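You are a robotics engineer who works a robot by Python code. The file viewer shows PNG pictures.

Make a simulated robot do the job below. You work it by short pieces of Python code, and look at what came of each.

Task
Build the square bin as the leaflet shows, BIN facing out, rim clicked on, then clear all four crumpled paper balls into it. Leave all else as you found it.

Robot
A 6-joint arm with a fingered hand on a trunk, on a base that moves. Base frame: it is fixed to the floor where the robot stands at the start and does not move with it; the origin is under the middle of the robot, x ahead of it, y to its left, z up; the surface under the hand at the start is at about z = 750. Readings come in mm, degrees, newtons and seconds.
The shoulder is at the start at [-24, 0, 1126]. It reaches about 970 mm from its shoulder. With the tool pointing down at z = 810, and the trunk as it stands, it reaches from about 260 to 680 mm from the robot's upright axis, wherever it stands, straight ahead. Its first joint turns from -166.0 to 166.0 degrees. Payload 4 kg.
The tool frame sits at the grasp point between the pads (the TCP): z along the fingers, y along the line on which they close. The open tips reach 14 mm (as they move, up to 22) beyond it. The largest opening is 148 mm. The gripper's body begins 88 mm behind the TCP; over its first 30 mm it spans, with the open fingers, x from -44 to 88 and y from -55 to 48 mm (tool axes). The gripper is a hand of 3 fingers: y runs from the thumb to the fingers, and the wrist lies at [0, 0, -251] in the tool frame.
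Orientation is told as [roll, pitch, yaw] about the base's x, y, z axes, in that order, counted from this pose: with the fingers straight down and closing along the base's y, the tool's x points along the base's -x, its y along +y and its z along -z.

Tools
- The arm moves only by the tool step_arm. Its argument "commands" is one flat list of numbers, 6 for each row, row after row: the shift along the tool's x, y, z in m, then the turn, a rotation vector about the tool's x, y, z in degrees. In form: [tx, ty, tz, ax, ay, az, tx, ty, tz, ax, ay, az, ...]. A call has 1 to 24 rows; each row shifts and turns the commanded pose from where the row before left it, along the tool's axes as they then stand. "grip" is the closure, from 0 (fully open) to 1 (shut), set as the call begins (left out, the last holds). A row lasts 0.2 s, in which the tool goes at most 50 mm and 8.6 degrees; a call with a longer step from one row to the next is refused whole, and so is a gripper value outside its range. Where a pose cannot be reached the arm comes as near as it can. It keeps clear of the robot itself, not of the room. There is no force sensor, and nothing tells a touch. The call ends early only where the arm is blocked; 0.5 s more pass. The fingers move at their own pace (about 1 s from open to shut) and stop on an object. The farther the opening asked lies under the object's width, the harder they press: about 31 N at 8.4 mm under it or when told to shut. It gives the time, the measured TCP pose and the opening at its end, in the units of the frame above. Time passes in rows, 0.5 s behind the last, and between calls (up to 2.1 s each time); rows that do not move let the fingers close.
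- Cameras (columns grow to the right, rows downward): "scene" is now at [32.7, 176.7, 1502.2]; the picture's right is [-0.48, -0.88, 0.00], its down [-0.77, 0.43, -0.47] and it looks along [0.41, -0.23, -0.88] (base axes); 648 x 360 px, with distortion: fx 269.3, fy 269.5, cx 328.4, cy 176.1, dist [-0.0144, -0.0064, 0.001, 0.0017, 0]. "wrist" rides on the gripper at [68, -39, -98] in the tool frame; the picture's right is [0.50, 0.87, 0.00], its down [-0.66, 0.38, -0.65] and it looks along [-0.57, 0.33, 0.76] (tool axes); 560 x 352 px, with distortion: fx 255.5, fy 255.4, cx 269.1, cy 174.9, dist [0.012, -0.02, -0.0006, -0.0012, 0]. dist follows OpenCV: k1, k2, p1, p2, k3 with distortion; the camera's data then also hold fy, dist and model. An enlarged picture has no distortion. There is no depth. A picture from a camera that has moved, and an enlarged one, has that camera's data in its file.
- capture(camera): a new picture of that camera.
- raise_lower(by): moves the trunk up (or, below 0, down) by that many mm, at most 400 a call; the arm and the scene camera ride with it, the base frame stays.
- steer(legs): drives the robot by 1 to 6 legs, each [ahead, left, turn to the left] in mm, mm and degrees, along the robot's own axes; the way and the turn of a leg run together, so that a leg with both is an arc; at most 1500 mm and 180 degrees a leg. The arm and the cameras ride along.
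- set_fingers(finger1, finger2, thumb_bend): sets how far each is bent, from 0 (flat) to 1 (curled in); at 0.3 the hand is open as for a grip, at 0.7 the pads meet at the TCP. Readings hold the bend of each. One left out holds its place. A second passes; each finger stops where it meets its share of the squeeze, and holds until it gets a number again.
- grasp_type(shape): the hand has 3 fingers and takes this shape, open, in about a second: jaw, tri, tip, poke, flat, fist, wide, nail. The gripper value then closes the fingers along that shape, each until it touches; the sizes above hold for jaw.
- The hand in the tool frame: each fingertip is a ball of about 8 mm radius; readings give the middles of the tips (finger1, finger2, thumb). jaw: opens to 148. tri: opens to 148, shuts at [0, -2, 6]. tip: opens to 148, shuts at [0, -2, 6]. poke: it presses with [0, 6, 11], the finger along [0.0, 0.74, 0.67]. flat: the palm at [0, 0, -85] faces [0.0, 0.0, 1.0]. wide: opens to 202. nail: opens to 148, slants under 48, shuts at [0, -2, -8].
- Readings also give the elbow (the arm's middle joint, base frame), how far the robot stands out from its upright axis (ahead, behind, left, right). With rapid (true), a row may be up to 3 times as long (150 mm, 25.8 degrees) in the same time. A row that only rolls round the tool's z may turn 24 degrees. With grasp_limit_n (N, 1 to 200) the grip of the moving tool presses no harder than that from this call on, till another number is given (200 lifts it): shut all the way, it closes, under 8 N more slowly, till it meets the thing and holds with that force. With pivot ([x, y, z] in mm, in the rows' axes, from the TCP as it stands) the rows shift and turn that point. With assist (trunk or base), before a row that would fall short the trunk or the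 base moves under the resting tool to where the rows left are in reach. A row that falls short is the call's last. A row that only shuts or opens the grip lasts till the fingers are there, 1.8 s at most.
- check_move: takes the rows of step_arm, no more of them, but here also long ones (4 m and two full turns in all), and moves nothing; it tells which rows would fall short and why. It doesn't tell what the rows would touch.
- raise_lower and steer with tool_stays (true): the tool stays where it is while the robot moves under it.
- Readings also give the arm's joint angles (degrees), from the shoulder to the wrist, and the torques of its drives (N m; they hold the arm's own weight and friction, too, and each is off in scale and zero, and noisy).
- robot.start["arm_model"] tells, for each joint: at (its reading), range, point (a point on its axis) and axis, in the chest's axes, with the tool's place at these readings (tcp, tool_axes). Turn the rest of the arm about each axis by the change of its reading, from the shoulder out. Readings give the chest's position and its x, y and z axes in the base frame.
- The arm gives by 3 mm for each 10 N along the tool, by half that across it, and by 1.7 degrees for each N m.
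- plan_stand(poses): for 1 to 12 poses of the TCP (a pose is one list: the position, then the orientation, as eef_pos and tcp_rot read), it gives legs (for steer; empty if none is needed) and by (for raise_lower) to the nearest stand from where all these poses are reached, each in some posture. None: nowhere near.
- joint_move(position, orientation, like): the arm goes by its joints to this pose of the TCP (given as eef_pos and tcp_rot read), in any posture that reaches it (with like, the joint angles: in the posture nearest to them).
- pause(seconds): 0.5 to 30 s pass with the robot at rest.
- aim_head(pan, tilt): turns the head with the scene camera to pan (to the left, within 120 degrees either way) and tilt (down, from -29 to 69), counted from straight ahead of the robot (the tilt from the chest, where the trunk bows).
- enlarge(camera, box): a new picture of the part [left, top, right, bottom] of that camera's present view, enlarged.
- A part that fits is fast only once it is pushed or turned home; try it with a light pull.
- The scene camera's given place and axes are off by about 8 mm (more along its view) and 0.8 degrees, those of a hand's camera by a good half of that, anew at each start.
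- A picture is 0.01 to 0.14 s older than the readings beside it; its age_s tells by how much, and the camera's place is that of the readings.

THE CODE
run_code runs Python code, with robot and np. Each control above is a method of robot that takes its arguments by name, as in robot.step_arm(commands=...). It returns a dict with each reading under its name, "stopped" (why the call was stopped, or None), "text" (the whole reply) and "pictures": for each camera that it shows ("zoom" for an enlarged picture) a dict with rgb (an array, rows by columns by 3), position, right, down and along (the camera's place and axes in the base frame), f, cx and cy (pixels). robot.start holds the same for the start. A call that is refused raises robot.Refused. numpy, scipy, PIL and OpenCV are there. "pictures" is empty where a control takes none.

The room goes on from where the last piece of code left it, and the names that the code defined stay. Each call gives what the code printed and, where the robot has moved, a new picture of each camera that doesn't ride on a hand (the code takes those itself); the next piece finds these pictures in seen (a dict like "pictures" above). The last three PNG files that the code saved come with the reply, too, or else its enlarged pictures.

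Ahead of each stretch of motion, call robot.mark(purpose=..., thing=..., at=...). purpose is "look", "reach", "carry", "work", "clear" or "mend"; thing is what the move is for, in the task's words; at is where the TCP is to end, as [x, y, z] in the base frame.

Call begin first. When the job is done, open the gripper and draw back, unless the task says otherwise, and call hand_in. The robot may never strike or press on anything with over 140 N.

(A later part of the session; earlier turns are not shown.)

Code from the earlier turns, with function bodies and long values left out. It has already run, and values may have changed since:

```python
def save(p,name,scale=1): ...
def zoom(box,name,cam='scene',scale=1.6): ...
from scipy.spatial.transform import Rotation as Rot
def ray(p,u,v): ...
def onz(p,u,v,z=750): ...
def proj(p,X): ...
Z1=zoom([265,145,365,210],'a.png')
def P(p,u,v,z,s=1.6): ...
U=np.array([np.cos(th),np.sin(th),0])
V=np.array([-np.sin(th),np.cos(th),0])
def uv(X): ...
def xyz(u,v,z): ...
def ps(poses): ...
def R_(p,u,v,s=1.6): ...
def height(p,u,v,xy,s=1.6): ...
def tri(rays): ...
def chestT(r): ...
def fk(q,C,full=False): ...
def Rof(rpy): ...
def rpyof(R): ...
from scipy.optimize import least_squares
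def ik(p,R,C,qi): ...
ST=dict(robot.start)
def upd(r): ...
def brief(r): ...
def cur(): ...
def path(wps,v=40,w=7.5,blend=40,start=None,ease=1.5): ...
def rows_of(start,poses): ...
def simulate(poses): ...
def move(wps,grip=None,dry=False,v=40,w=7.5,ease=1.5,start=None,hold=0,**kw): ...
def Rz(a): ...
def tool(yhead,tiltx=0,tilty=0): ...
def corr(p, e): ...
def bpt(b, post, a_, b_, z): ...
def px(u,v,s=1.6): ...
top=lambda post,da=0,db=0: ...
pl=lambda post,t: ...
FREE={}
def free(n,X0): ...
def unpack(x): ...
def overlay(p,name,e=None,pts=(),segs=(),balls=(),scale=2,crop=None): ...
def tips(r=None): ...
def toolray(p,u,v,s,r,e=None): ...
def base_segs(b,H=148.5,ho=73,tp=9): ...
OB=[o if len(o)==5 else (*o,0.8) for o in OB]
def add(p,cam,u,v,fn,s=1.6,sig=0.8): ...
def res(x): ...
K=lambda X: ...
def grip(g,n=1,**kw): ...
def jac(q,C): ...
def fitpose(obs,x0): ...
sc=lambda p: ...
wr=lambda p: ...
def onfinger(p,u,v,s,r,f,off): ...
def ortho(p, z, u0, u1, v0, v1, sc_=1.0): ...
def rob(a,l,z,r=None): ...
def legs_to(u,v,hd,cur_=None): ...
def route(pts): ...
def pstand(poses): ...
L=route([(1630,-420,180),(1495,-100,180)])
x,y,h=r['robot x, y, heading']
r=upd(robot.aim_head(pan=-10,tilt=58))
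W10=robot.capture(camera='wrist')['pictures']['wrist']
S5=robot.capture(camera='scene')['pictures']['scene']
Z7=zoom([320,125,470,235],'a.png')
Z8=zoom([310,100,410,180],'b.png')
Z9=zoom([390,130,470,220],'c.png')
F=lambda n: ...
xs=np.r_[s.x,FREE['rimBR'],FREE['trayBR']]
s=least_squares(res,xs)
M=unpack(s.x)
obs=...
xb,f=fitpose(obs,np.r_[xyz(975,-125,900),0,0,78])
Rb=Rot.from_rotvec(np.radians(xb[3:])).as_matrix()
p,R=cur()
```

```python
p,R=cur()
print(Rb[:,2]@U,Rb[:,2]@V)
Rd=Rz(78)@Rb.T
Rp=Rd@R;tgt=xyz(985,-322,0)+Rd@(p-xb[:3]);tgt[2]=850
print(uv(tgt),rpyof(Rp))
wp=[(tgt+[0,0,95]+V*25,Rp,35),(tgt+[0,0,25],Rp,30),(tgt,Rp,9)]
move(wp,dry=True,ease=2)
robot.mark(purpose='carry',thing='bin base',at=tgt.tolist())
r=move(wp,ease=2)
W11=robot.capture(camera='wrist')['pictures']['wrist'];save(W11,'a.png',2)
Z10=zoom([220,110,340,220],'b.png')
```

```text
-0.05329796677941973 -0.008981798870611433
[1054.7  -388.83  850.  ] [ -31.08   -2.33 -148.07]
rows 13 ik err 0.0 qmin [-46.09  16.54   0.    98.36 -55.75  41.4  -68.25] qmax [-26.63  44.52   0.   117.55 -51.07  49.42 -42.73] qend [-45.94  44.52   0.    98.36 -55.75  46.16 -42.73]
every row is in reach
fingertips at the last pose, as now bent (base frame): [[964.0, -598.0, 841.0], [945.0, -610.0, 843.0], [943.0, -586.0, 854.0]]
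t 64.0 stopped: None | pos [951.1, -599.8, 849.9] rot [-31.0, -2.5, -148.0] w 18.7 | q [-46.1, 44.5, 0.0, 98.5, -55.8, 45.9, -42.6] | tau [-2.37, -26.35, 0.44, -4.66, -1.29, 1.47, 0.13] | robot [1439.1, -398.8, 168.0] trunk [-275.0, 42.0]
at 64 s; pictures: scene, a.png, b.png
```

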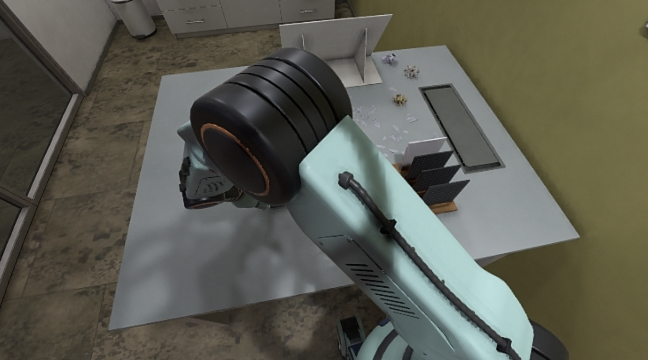

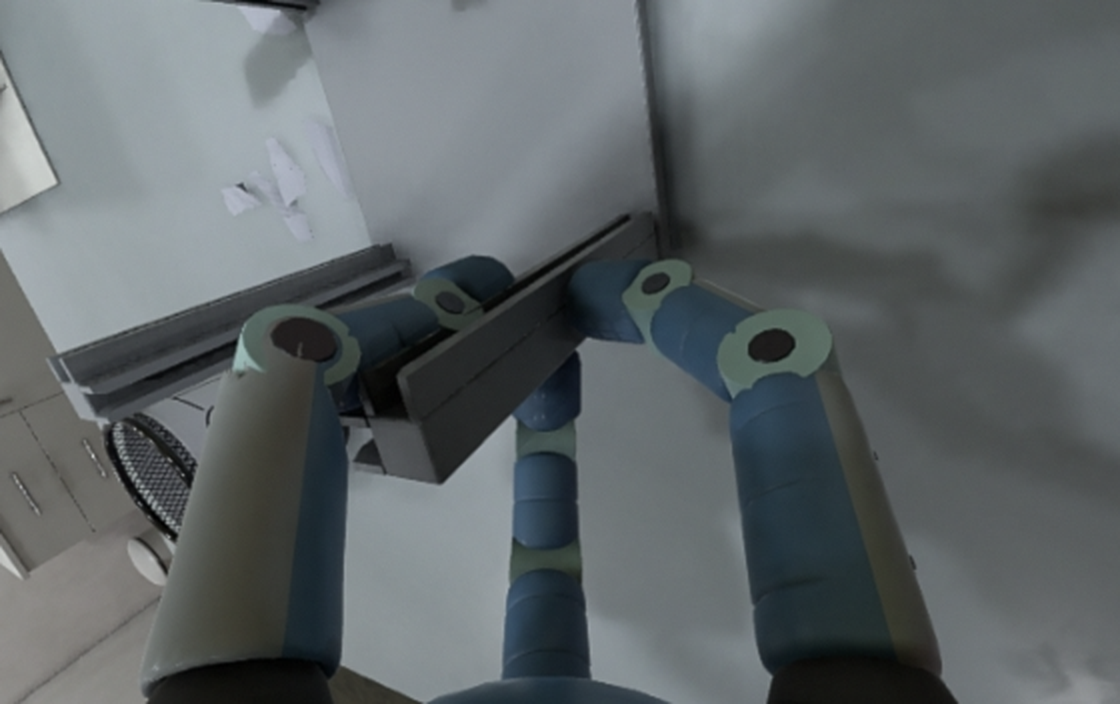

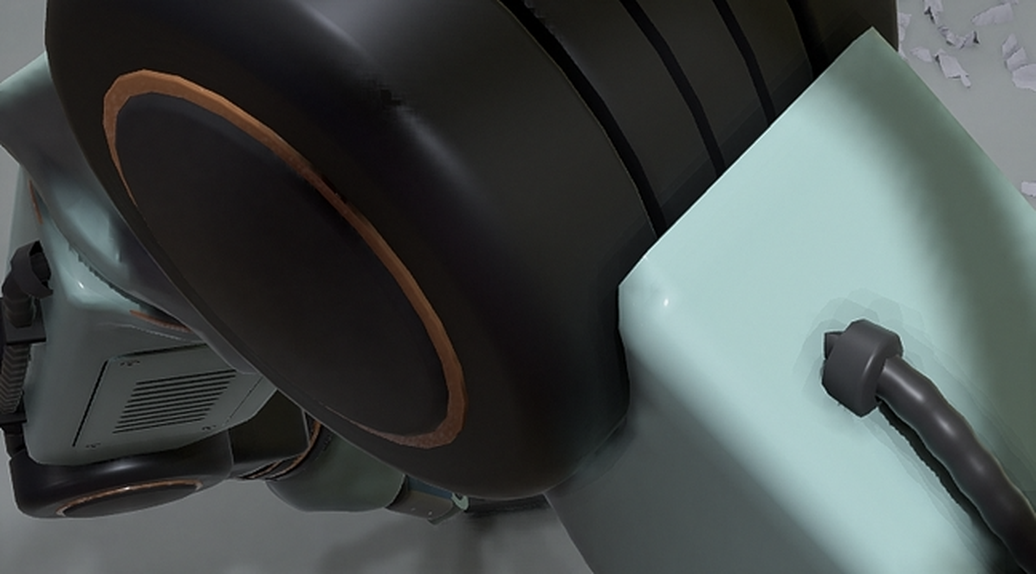

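```python
p,R=cur()
r=move([(p+[0,0,-3.5],R,3)],ease=0.5)
save(robot.capture(camera='wrist')['pictures']['wrist'],'a.png',2)
robot.mark(purpose='clear',thing='bin base',at=(p+[0,0,100]).tolist())
r=grip(0.6)
W12=robot.capture(camera='wrist')['pictures']['wrist'];ST12=dict(ST);save(W12,'b.png',2)
ZW12=robot.enlarge(camera='wrist',box=[0,0,400,260])['pictures']['zoom'];save(ZW12,'c.png',2)
```

```text
t 64.9 stopped: None | pos [952.7, -601.0, 850.4] rot [-31.0, -2.6, -147.8] w 19.9 | q [-46.2, 44.7, 0.0, 98.4, -56.1, 45.8, -42.2] | tau [-2.35, -20.94, 0.16, -2.63, -0.71, 1.0, 0.11] | robot [1439.1, -398.8, 168.0] trunk [-275.0, 42.0]
t 66.2 stopped: None | pos [950.6, -600.4, 846.2] rot [-31.0, -2.3, -148.1] w 59.0 | q [-46.1, 45.1, 0.0, 98.0, -55.7, 46.2, -42.5] | tau [-2.58, -21.01, 1.45, -2.31, -0.31, 0.4, 0.14] | robot [1439.1, -398.8, 168.0] trunk [-275.0, 42.0]
[[31.6, 19.5, 5.8], [-31.6, 17.6, 5.4], [0.0, -38.5, 6.1]] [0.54, 0.54, 0.54]
at 66 s; pictures: scene, a.png, b.png, c.png
```

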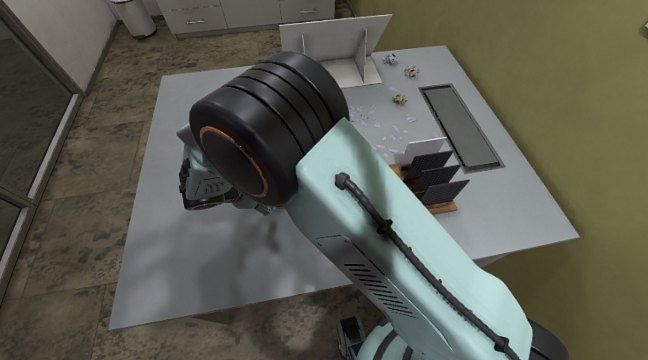

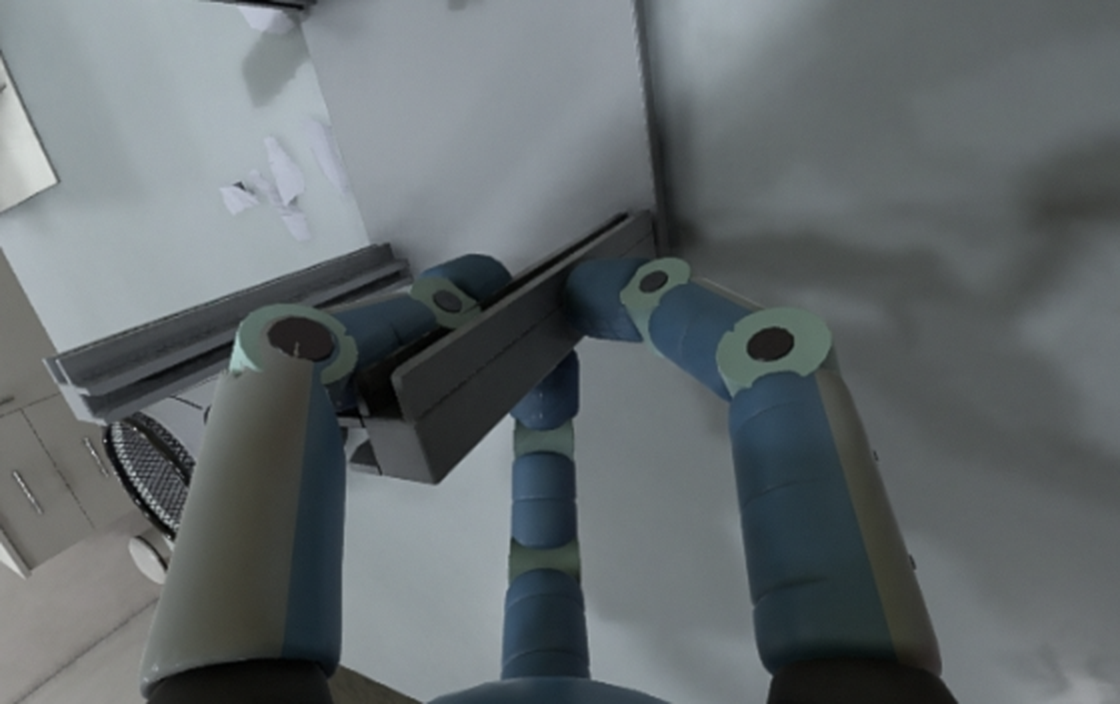

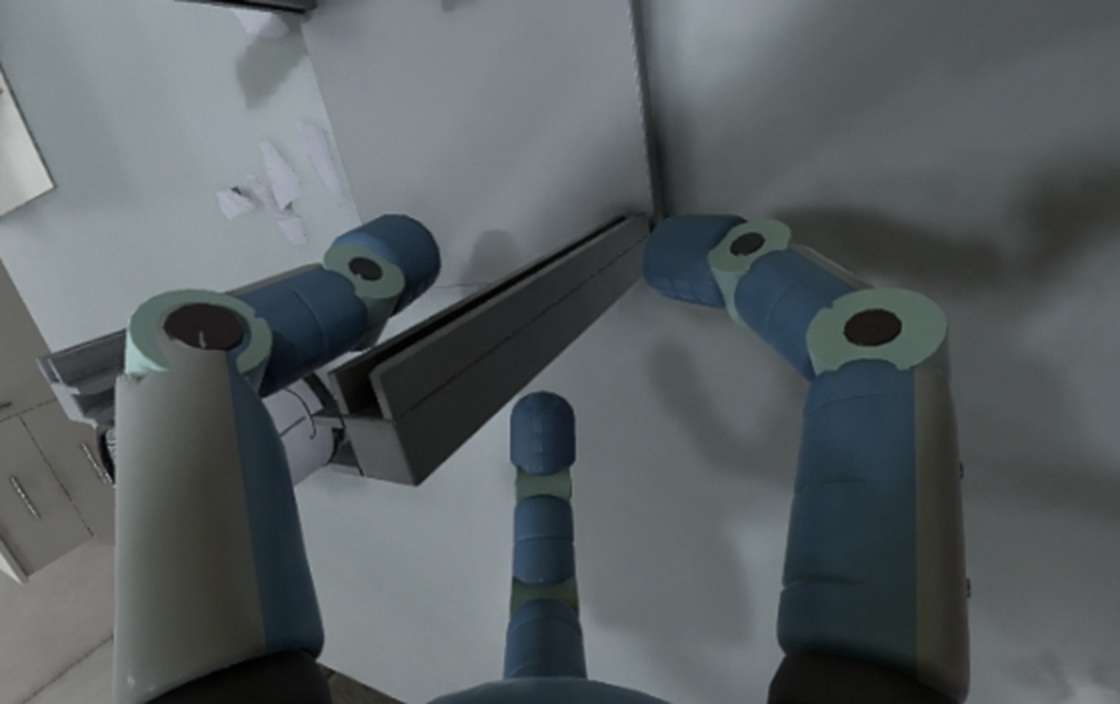

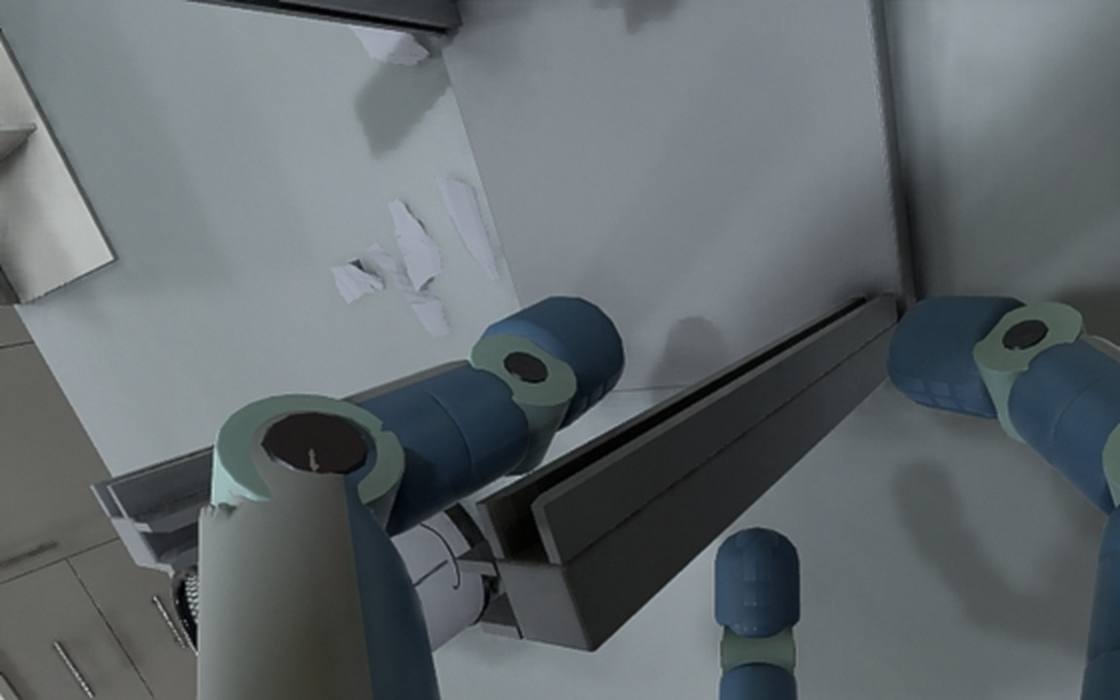

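```python
p,R=cur()
Rn=tool(168)
pre=xyz(998.5,93,932)
robot.mark(purpose='clear',thing='bin base',at=(p+[0,0,105]).tolist())
r=move([(p+[0,0,105],R,35)],ease=1)
W13=robot.capture(camera='wrist')['pictures']['wrist'];ST13=dict(ST);save(W13,'a.png',2)
ZW13=robot.enlarge(camera='wrist',box=[60,0,400,214])['pictures']['zoom'];save(ZW13,'b.png',2)
wp=[(xyz(1010,-60,975),Rn),(pre+[0,0,20],Rn),(pre,Rn,20)]
move(wp,dry=True)
robot.mark(purpose='reach',thing='BIN panel',at=xyz(998.5,93,887).tolist())
r=move(wp,grip=0.82)
W14=robot.capture(camera='wrist')['pictures']['wrist'];ST14=dict(ST);save(W14,'c.png',2)
```

```text
t 67.4 stopped: None | pos [950.8, -600.1, 954.0] rot [-30.9, -2.4, -148.0] w 59.2 | q [-47.2, 33.4, 0.0, 98.4, -47.8, 53.6, -53.5] | tau [-1.75, -19.33, 0.67, -4.14, -0.35, 0.3, 0.08] | robot [1439.1, -398.8, 168.0] trunk [-275.0, 42.0]
rows 25 ik err 0.0 qmin [-46.59  23.13   0.    92.63 -47.3   47.32 -52.52] qmax [ 20.36  33.2    0.   102.32   3.57  53.96  -6.33] qend [ 20.33  32.85   0.    92.77   3.57  47.32 -22.68]
every row is in reach
fingertips at the last pose, as now bent (base frame): [[973.0, -144.0, 930.0], [988.0, -81.0, 930.0], [1036.0, -124.0, 930.0]]
t 73.0 stopped: None | pos [998.5, -116.0, 931.6] rot [0.1, 0.1, 77.8] w 26.6 | q [20.6, 32.5, 0.0, 93.5, 3.7, 47.0, -22.9] | tau [-0.26, -20.6, 0.7, -3.15, -0.05, 0.03, 0.12] | robot [1439.1, -398.8, 168.0] trunk [-275.0, 42.0]
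at 73 s; pictures: scene, a.png, b.png, c.png
```

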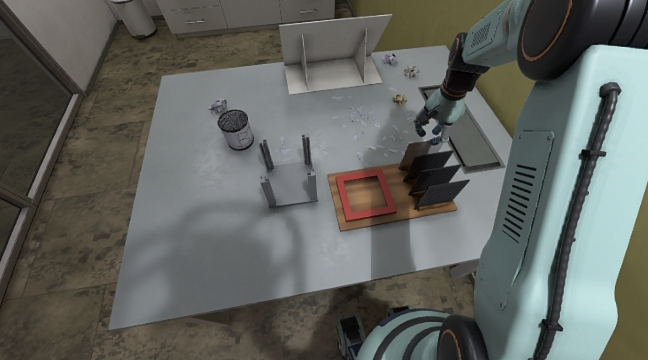

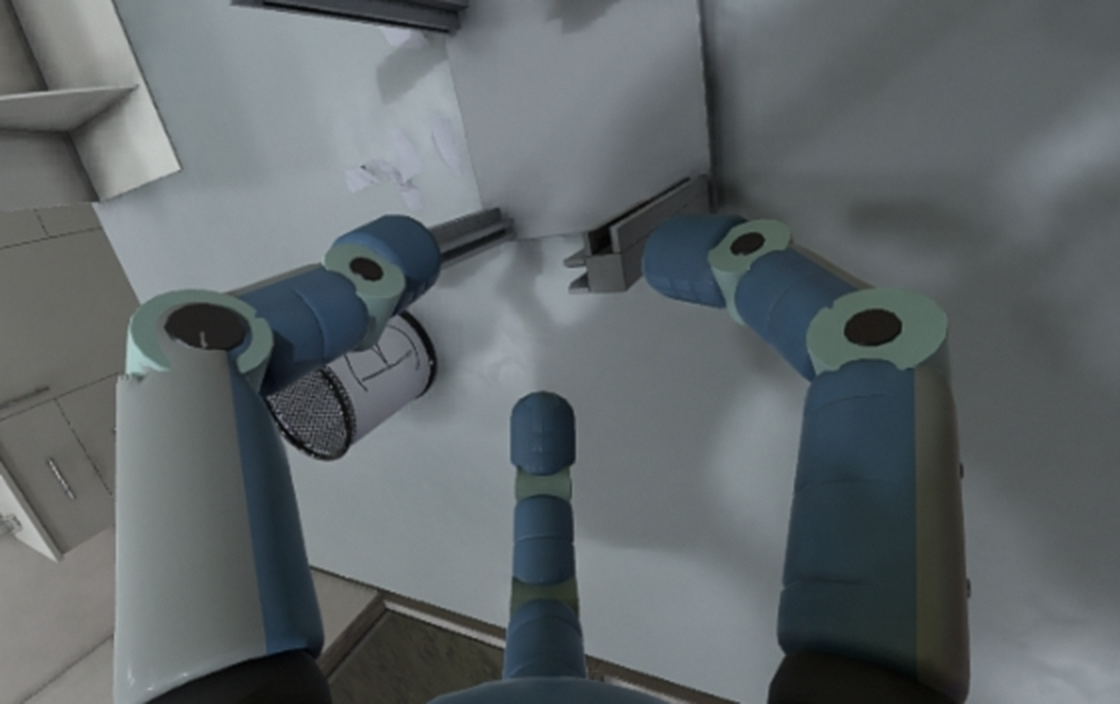

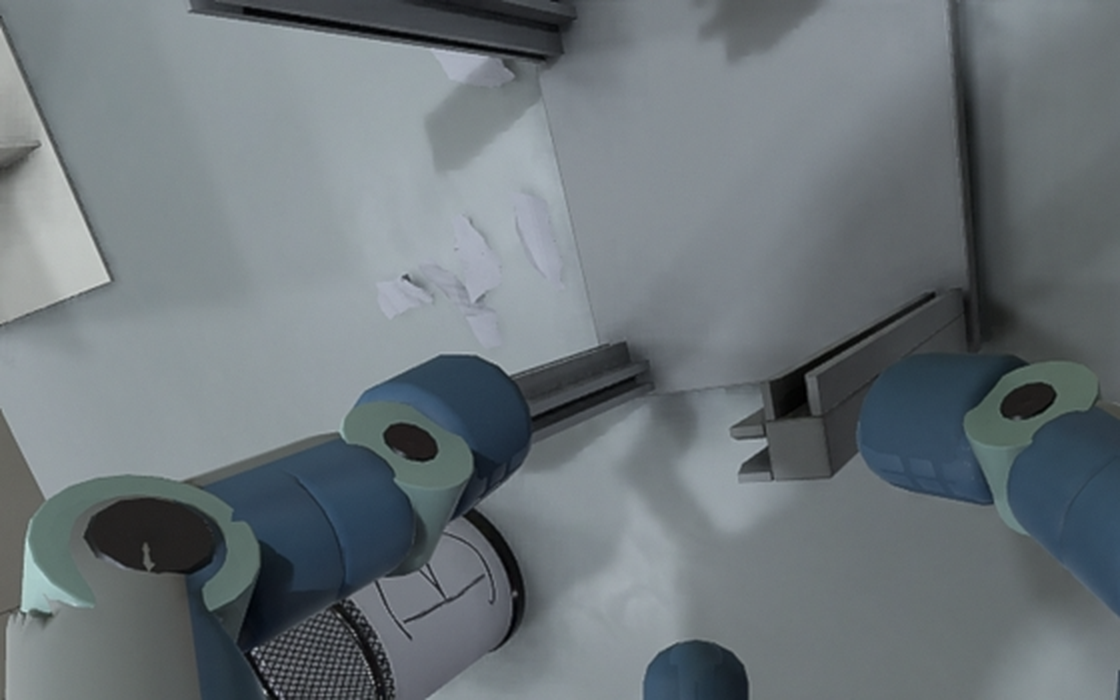

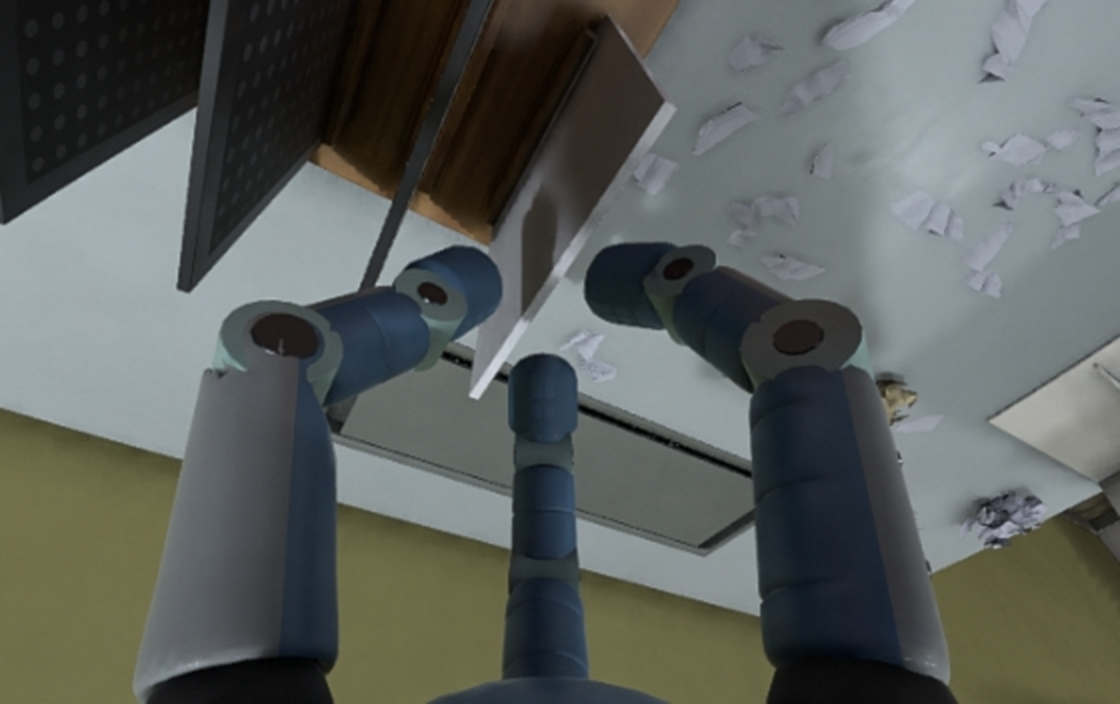

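```python
ZA=zoom([250,128,330,212],'a.png',scale=2)
ZW14=zoom([80,0,400,210],'b.png',cam='wrist',scale=2)
ZB=zoom([390,105,480,215],'c.png',scale=2)
ZR=robot.enlarge(camera='scene',box=[325,160,410,235])['pictures']['zoom']
print(ZA['rgb'].shape,ZB['rgb'].shape)
```

```text
(359, 648, 3) (359, 648, 3)
at 73 s; pictures: a.png, b.png, c.png
```

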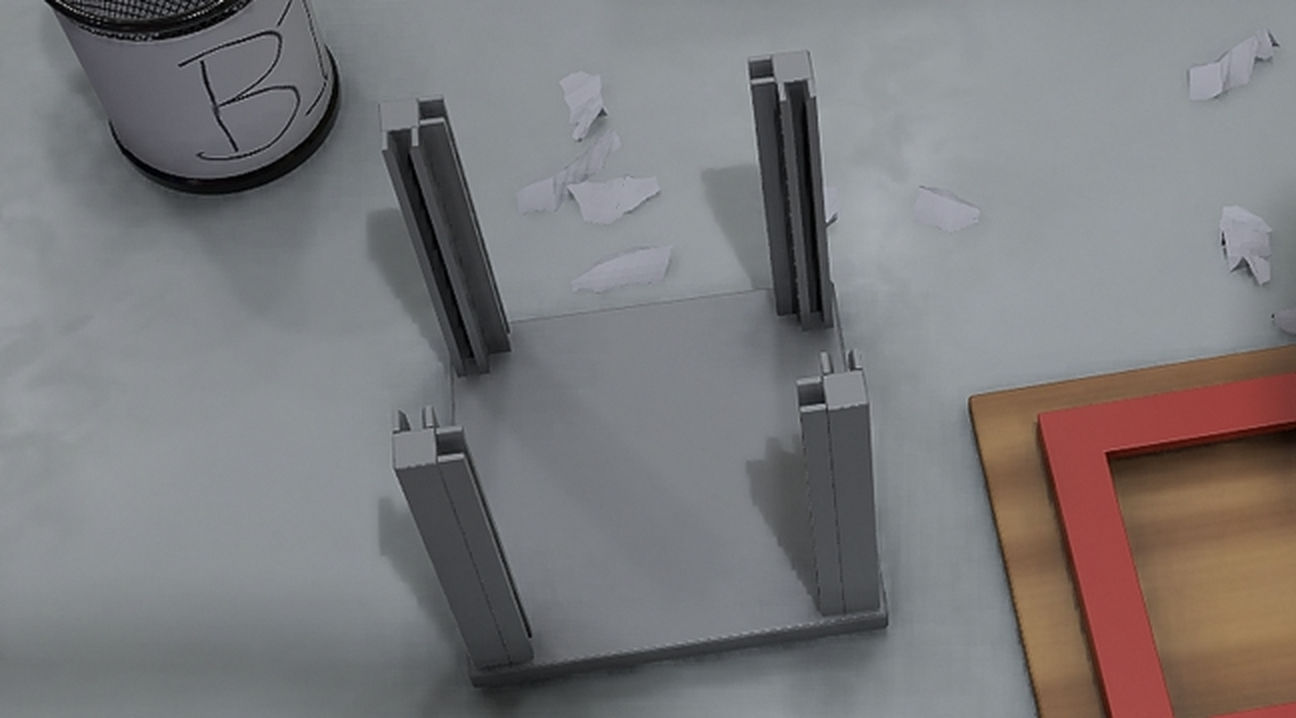

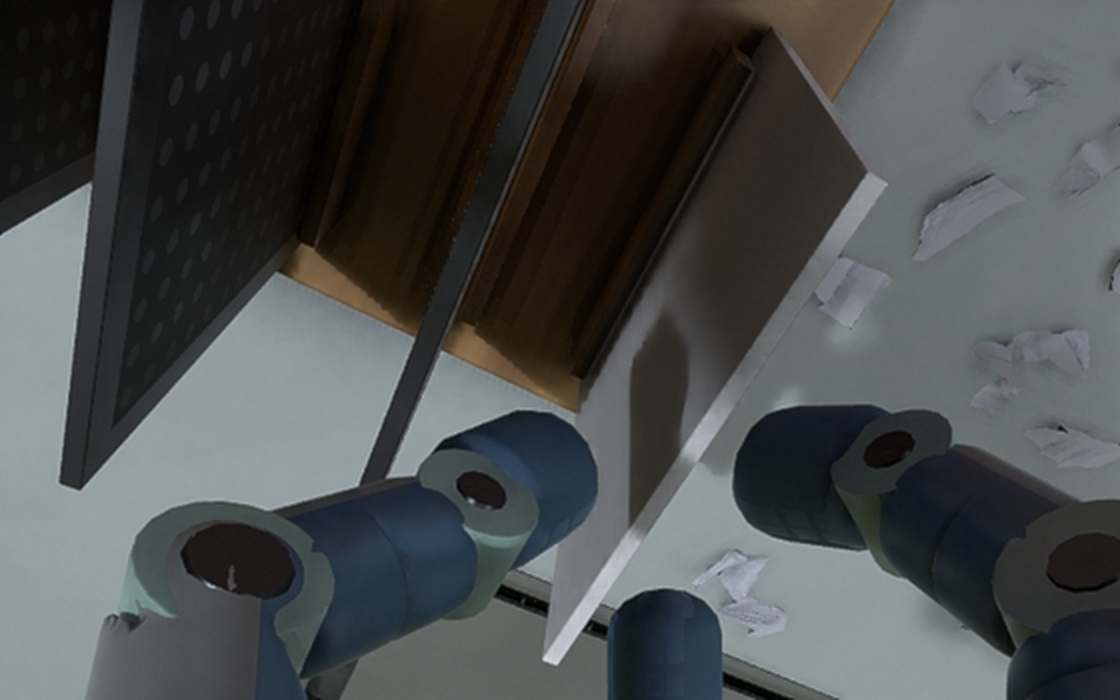

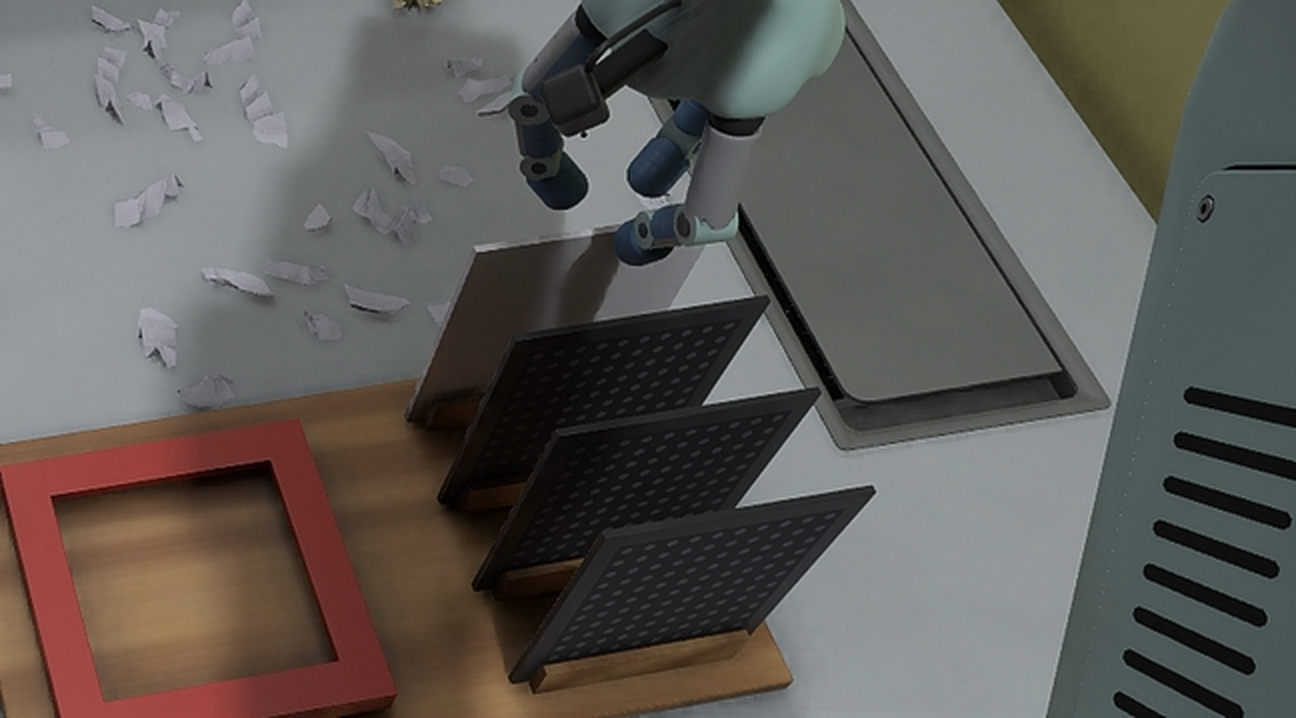

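```python
from scipy.sparse import lil_matrix
PV={};PR={};O2=[]
def var(n,x0,sig=None): PV[n]=np.array(x0,float).ravel();PR[n]=None if sig is None else (PV[n].copy(),np.ones(len(PV[n]))*np.array(sig,float))
def gkey(p): return 'g%.1f_%.1f_%.1f'%tuple(p['position'])
def ob(p,cam,u,v,fn,s=2,sig=1.0):
    g=gkey(p)
    if g not in PV: var(g,np.zeros(6),[.8,.8,.8,.1,.1,.1] if cam=='w' else [1.5,1.5,1.,.1,.1,.1])
    O2.append((p,cam,px(u,v,s),fn,sig,g))
def cam_of(p,cam,m=None):
    m=m or PV;return corr(p,m['es' if cam=='s' else 'ew']+m.get(gkey(p),0))
def solve(only=None,show=True):
    names=[n for n in PV if only is None or n in only];sz=np.cumsum([0]+[len(PV[n]) for n in names])
    def un(x):
        m=dict(PV)
        for i,n in enumerate(names): m[n]=x[sz[i]:sz[i+1]]
        m['ho'],m['H'],m['hp'],m['tp']=m['bd'];return m
    def f(x):
        m=un(x);o=[];cc={}
        for p,cam,uvp,fn,sig,g in O2:
            if id(p) not in cc: cc[id(p)]=corr(p,m['es' if cam=='s' else 'ew']+m[g])
            o.append((proj(cc[id(p)],fn(m))[0]-uvp)/p['f']*1000/sig)
        for n in names:
            if PR[n] is not None: o.append((m[n]-PR[n][0])/PR[n][1])
        return np.concatenate(o)
    s=least_squares(f,np.concatenate([PV[n] for n in names]),loss='soft_l1',f_scale=1.5,max_nfev=25,x_scale='jac');m=un(s.x)
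    for n in names: PV[n]=m[n].copy()
    rr=s.fun[:2*len(O2)].reshape(-1,2)
    if show: print('rms',rr.std().round(2),'worst',[(i,O2[i][1],rr[i].round(1).tolist()) for i in np.argsort(-np.abs(rr).max(1))[:5]])
    return rr
var('es',np.zeros(6),[5,5,8,.5,.5,.5]);var('ew',np.zeros(6),[3,3,4,.3,.3,.3]);PV['es']=M['es'].copy();PV['ew']=M['ew'].copy()
var('b',M['b']);var('bd',[73.2,149.4,75.3,9]);
for n in FREE: var(n,M[n])
for p,cam,uvp,fn,sig in OB: ob(p,cam,uvp[0],uvp[1],fn,1,sig)
var('b3',np.r_[xyz(985,-322,0)[:2],78])
def B3(post,da=0,db=0,z='H',nm='b3'):
    return lambda m:bpt(np.r_[m[nm],m['b'][3]],post,m['ho']-da,m['ho']-db,m[z])
def B3p(post,t,nm='b3'): return lambda m:bpt(np.r_[m[nm],m['b'][3]],post,m['hp'],m['hp'],m['tp']*t)
for k,(u,v) in dict(FR=(395,469),BR=(868,404),BL=(808,50),FL=(380,101)).items(): ob(ZA,'s',u,v,B3(k),sig=.5)
ob(ZA,'s',474,687,B3p('FR',0),sig=.7);ob(ZA,'s',887,625,B3p('BR',0),sig=.7);ob(ZA,'s',471,671,B3p('FR',1),sig=.8);ob(ZA,'s',887,610,B3p('BR',1),sig=.8)
ob(ZW13,'w',832,478,B3('FR'),sig=2);ob(ZW13,'w',961,289,B3('FR',20.3,0.3,'tp'),sig=2.5);ob(ZW13,'w',652,392,B3('FL',0.3,20.3,'tp'),sig=3)
ob(ZW12,'w',590,651,B3('FR'),sig=4);ob(ZW12,'w',893,293,B3('FR',20.3,0.3,'tp'),sig=3)
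var('pd',[118,5,140])
def ppt(P_,pd,sv,su,t):
    # P_=(x,y,z of top edge middle, yaw, lean); sv: +1 toward +v ; su: +1 toward +u ; t: 0 top, 1 bottom
    R=Rz(P_[3])@Rot.from_euler('y',P_[4],degrees=True).as_matrix()
    return P_[:3]+R@np.array([su*pd[1]/2,sv*pd[0]/2,-t*pd[2]])
for i,u in enumerate((998,1047,1097,1147)): var('P%d'%(i+1),np.r_[xyz(u,94,902),-12,0],[50,50,50,2,1])
PP=lambda i,sv,su,t=0:(lambda m:ppt(m['P%d'%i],m['pd'],sv,su,t))
for a in [(868,171,1,-1,1,0),(887,184,1,-1,-1,0),(543,659,1,1,1,0),(557,665,1,1,-1,0),(770,28,1,-1,1,1),(61,483,3,1,1,0),(81,489,3,1,-1,0)]: ob(ZW14,'w',a[0],a[1],PP(*a[2:]),sig=1.5)
for a in [(474,246,1,-1,-1,0),(476,253,1,-1,1,0),(516,333,2,-1,-1,0),(766,296,2,1,-1,0),(770,301,2,1,1,0),(555,429,3,-1,-1,0),(817,388,3,1,-1,0),(820,393,3,1,1,0),(603,531,4,-1,-1,0),(872,486,4,1,-1,0),(875,492,4,1,1,0),(408,421,1,-1,1,1),(443,506,2,-1,1,1),(477,591,3,-1,1,1),(514,684,4,-1,1,1)]: ob(ZB,'s',a[0],a[1],PP(*a[2:]),sig=.7)
ob(Z9,'s',622,49,PP(1,1,0),1.6,.8)
t14=tips(ST14)
ob(ZB,'s',565,186,K(t14[0]),sig=2.5);ob(ZB,'s',651,173,K(t14[1]),sig=2.5);ob(ZB,'s',638,243,K(t14[2]),sig=2.5)
import time;t0=time.time();rr=solve();print(time.time()-t0)
for k,v in PV.items():
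    if k[0]!='g': print(k,v,uv(np.r_[v[:2],v[2]]) if k[0] in 'Pr' or k=='b3' else '')
for k,v in PV.items():
    if k[0]=='g': print(k,v)
```

```text
rms 0.67 worst [(np.int64(12), 's', [-3.0, -1.2]), (np.int64(42), 's', [0.1, -2.2]), (np.int64(45), 's', [-1.4, -2.0]), (np.int64(33), 's', [-2.0, 0.8]), (np.int64(41), 'w', [1.1, 1.9])]
27.58470582962036
es [ 1.64 -0.28 -0.9   0.25  0.64  0.04] 
ew [-0.94 -2.13 -3.35 -0.04 -0.11  0.44] 
b [ 364.09 -488.12  -18.53  753.7 ] 
bd [ 73.14 149.14  75.02   9.91] 
binTL [1005.08  -55.55  898.88] 
binTR [ 981.75 -170.74  898.63] 
p4TR [1128.07 -199.21  897.52] 
p4TL [1149.81  -84.6   897.55] 
rimFL [ 967.99 -227.25  775.2 ] [994.09 -21.03 775.2 ]
rimBL [1119.03 -259.12  774.47] [1148.45  -20.8   774.47]
rimFR [ 937.02 -378.58  773.99] [ 995.26 -175.49  773.99]
leafTR [ 449.8  -383.3  1013.48] 
leafTL [ 526.51    5.96 1016.1 ] 
leafBR [ 300.79 -355.39  754.29] 
tBL [1390.59  217.91  753.36] 
rimBR [1088.32 -409.7   772.58] [1149.72 -174.47  772.58]
trayBR [1104.94 -435.62  759.59] 
b3 [ 897.34 -516.77   77.13] [ 985.17 -318.92   77.13]
pd [117.56   3.47 135.53] 
P1 [ 992.22 -111.92  897.39  -11.64   -0.12] [993.81  96.82 897.39]
P2 [1039.78 -119.46  894.97  -11.78   -1.21] [1041.89   99.34  894.97]
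P3 [1089.79 -131.38  896.75  -11.78   -0.61] [1093.29   98.07  896.75]
P4 [1138.88 -140.54  895.97  -11.58   -0.47] [1143.21   99.32  895.97]
g7.3_-1059.1_1526.1 [-0.33  0.58  0.14  0.03 -0.04  0.  ]
g59.9_169.3_1542.3 [-0.99  1.33 -0.98 -0.09  0.01 -0.02]
g206.6_-349.5_1009.5 [-0.57  0.13 -0.01 -0.01 -0.04  0.  ]
g317.3_-589.1_1048.5 [ 0.01 -1.42 -0.11  0.05  0.01 -0.  ]
g432.4_-922.3_1098.4 [ 0.03 -0.06  0.05 -0.07  0.01  0.  ]
g7.2_-1059.1_1526.1 [-0.8   0.26  0.09 -0.02 -0.05  0.  ]
g1350.8_-585.7_1507.3 [ 1.19 -0.72  0.16  0.04  0.06 -0.06]
g1040.9_-374.6_1099.8 [ 0.06  0.53  0.18 -0.04 -0.01  0.03]
g1351.5_-585.7_1507.3 [ 1.24 -1.61  0.45  0.04  0.04  0.08]
g1019.3_-575.4_1055.2 [ 0.22 -0.09 -0.17  0.04  0.02  0.01]
g1019.8_-575.4_949.5 [ 0.44  0.48 -0.14 -0.01  0.01 -0.  ]
g1020.7_-191.0_1030.9 [-0.29 -0.13  0.08  0.03 -0.01 -0.01]
at 73 s; pictures: none, as the robot has not moved
```

```python
sc=lambda p:cam_of(p,'s');wr=lambda p:cam_of(p,'w')
def panel_segs(P_,pd=None):
    pd=PV['pd'] if pd is None else pd
    c=lambda *a:ppt(P_,pd,*a);S=[]
    for su in (-1,1): S+=[(c(-1,su,0),c(1,su,0)),(c(-1,su,1),c(1,su,1)),(c(-1,su,0),c(-1,su,1)),(c(1,su,0),c(1,su,1))]
    return S
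allp=sum([panel_segs(PV['P%d'%i]) for i in (1,2,3,4)],[])
overlay(wr(ZW14),'a.png',segs=allp,balls=[(t,9) for t in t14])
overlay(sc(ZB),'b.png',segs=allp,balls=[(t,9) for t in t14])
b3=np.r_[PV['b3'],PV['b'][3]]
overlay(sc(ZA),'c.png',segs=base_segs(b3,PV['bd'][1],PV['bd'][0],PV['bd'][3]))
print(ST14['fingertips'])
```

```text
[[18.3, 9.8, 5.4], [-17.9, 10.5, 6.3], [0.7, -21.3, 6.3]]
at 73 s; pictures: a.png, b.png, c.png
```

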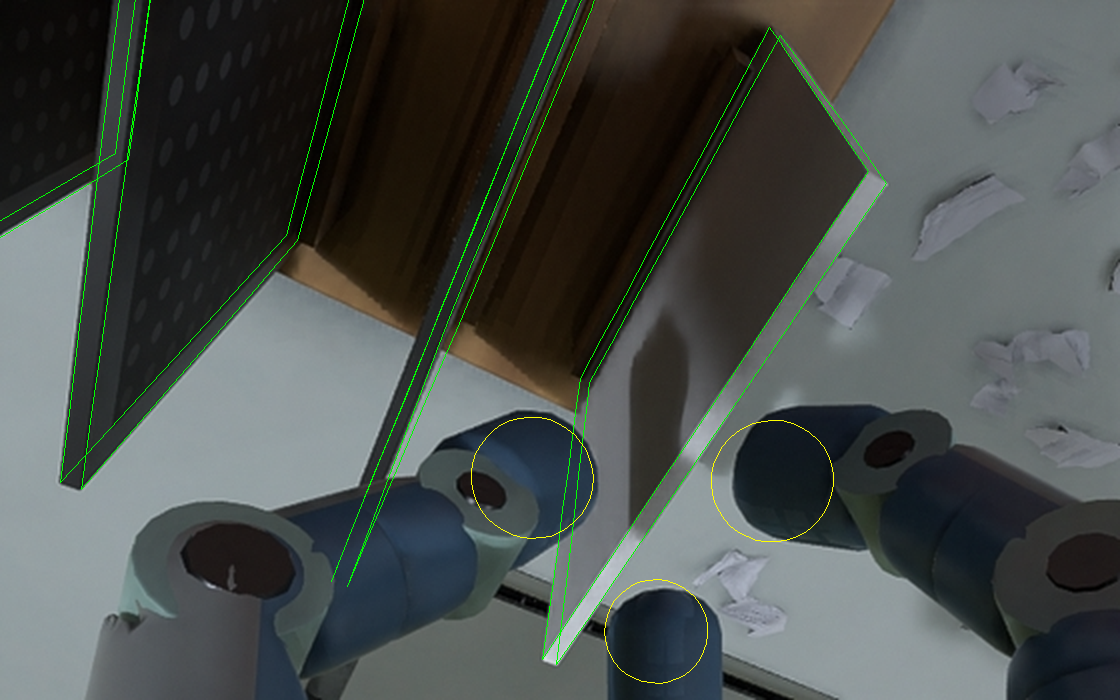

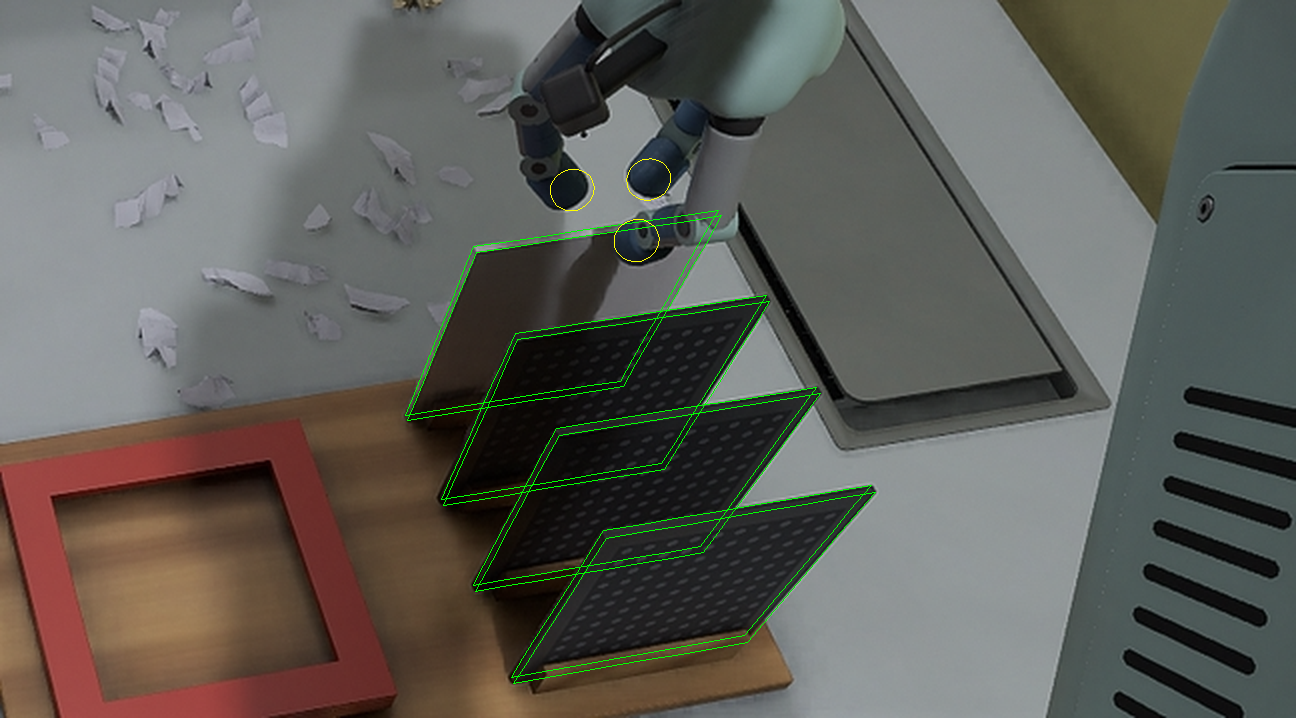

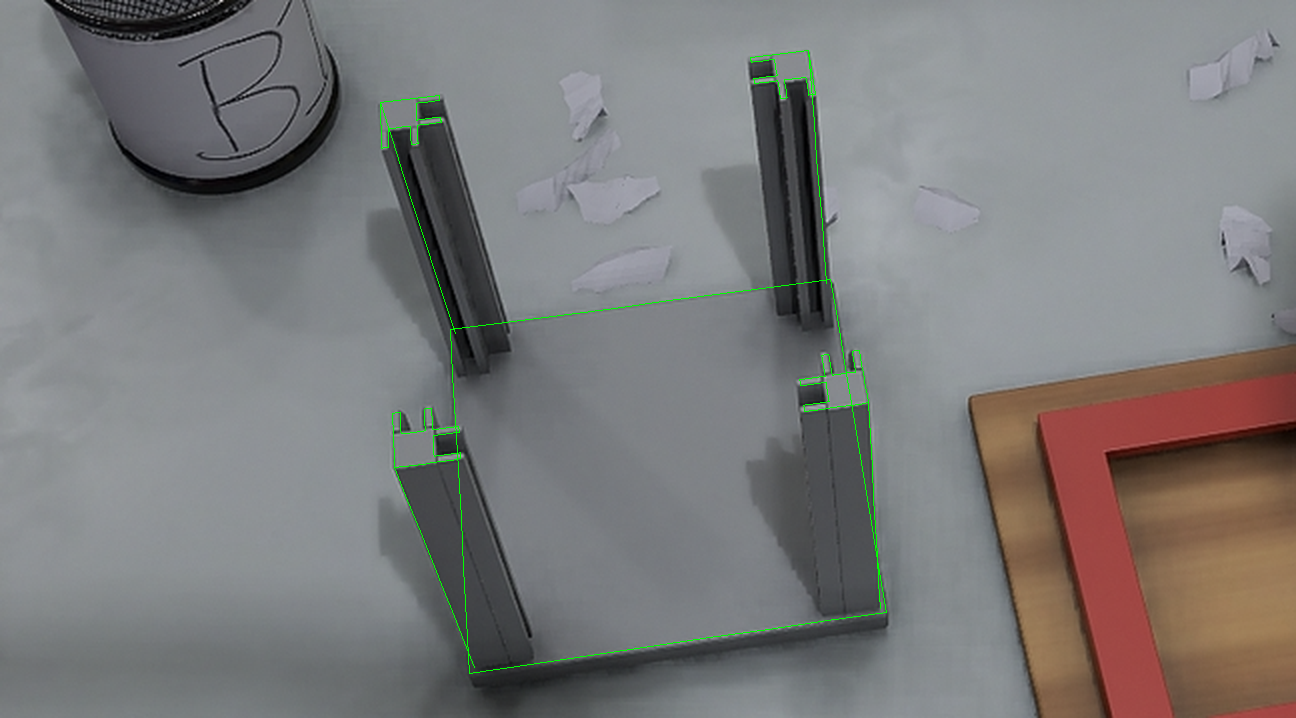

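```python
def pick_panel(P_,name,depth=18,lift=150):
    Rk=tool(180+P_[3]);yk=Rk[:,1]
    g=np.r_[P_[:2],P_[2]-depth+5.7]+1.3*yk
    robot.mark(purpose='reach',thing=name,at=g.tolist())
    p,R=cur()
    move([(np.r_[(g+3.2*yk)[:2],P_[2]+20],Rk,20),(g+3.2*yk+[0,0,5],Rk,18),(g,Rk,8)],ease=1)
    grip(1.0)
    Wg=robot.capture(camera='wrist')['pictures']['wrist']
    robot.mark(purpose='carry',thing=name,at=(g+[0,0,lift]).tolist())
    r=move([(g+[0,0,30],Rk,15),(g+[0,0,lift],Rk,40)],ease=1.5);print(r['fingertips'])
    return Wg
PV['P1'][:2]+=0.6*U[:2]
Wg=pick_panel(PV['P1'],'BIN panel')
save(Wg,'a.png',2);ST15=dict(ST)
ZW15=zoom([130,0,430,300],'b.png',cam='wrist',scale=2)
ZC=zoom([400,60,490,160],'c.png',scale=2)
```

```text
t 74.3 stopped: None | pos [991.2, -112.5, 883.7] rot [0.0, 0.2, 78.3] w 26.6 | q [20.3, 38.1, 0.0, 92.0, 4.0, 42.8, -23.5] | tau [-0.22, -20.96, 1.18, -3.39, -0.02, -0.08, 0.22] | robot [1439.1, -398.8, 168.0] trunk [-275.0, 42.0]
t 75.6 stopped: None | pos [991.3, -112.5, 883.7] rot [0.0, 0.2, 78.3] w 5.2 | q [20.3, 38.1, 0.0, 92.1, 4.0, 42.8, -23.4] | tau [-0.04, -21.18, 1.02, -3.97, -0.01, -0.01, 0.16] | robot [1439.1, -398.8, 168.0] trunk [-275.0, 42.0]
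[[8.3, 4.9, 5.2], [-4.8, 4.9, 5.5], [-0.5, -11.2, 6.6]] [0.7, 0.71, 0.68]
t 77.4 stopped: None | pos [991.7, -112.7, 1034.5] rot [0.1, -0.5, 78.3] w 4.5 | q [20.8, 25.5, 0.0, 86.4, 2.6, 60.8, -22.3] | tau [-0.58, -18.81, 0.86, -4.64, -0.17, 0.08, 0.18] | robot [1439.1, -398.8, 168.0] trunk [-275.0, 42.0]
[[6.2, 4.6, 3.9], [-4.1, 5.0, 3.4], [0.0, -8.5, 5.4]]
at 77 s; pictures: scene, a.png, b.png, c.png
```

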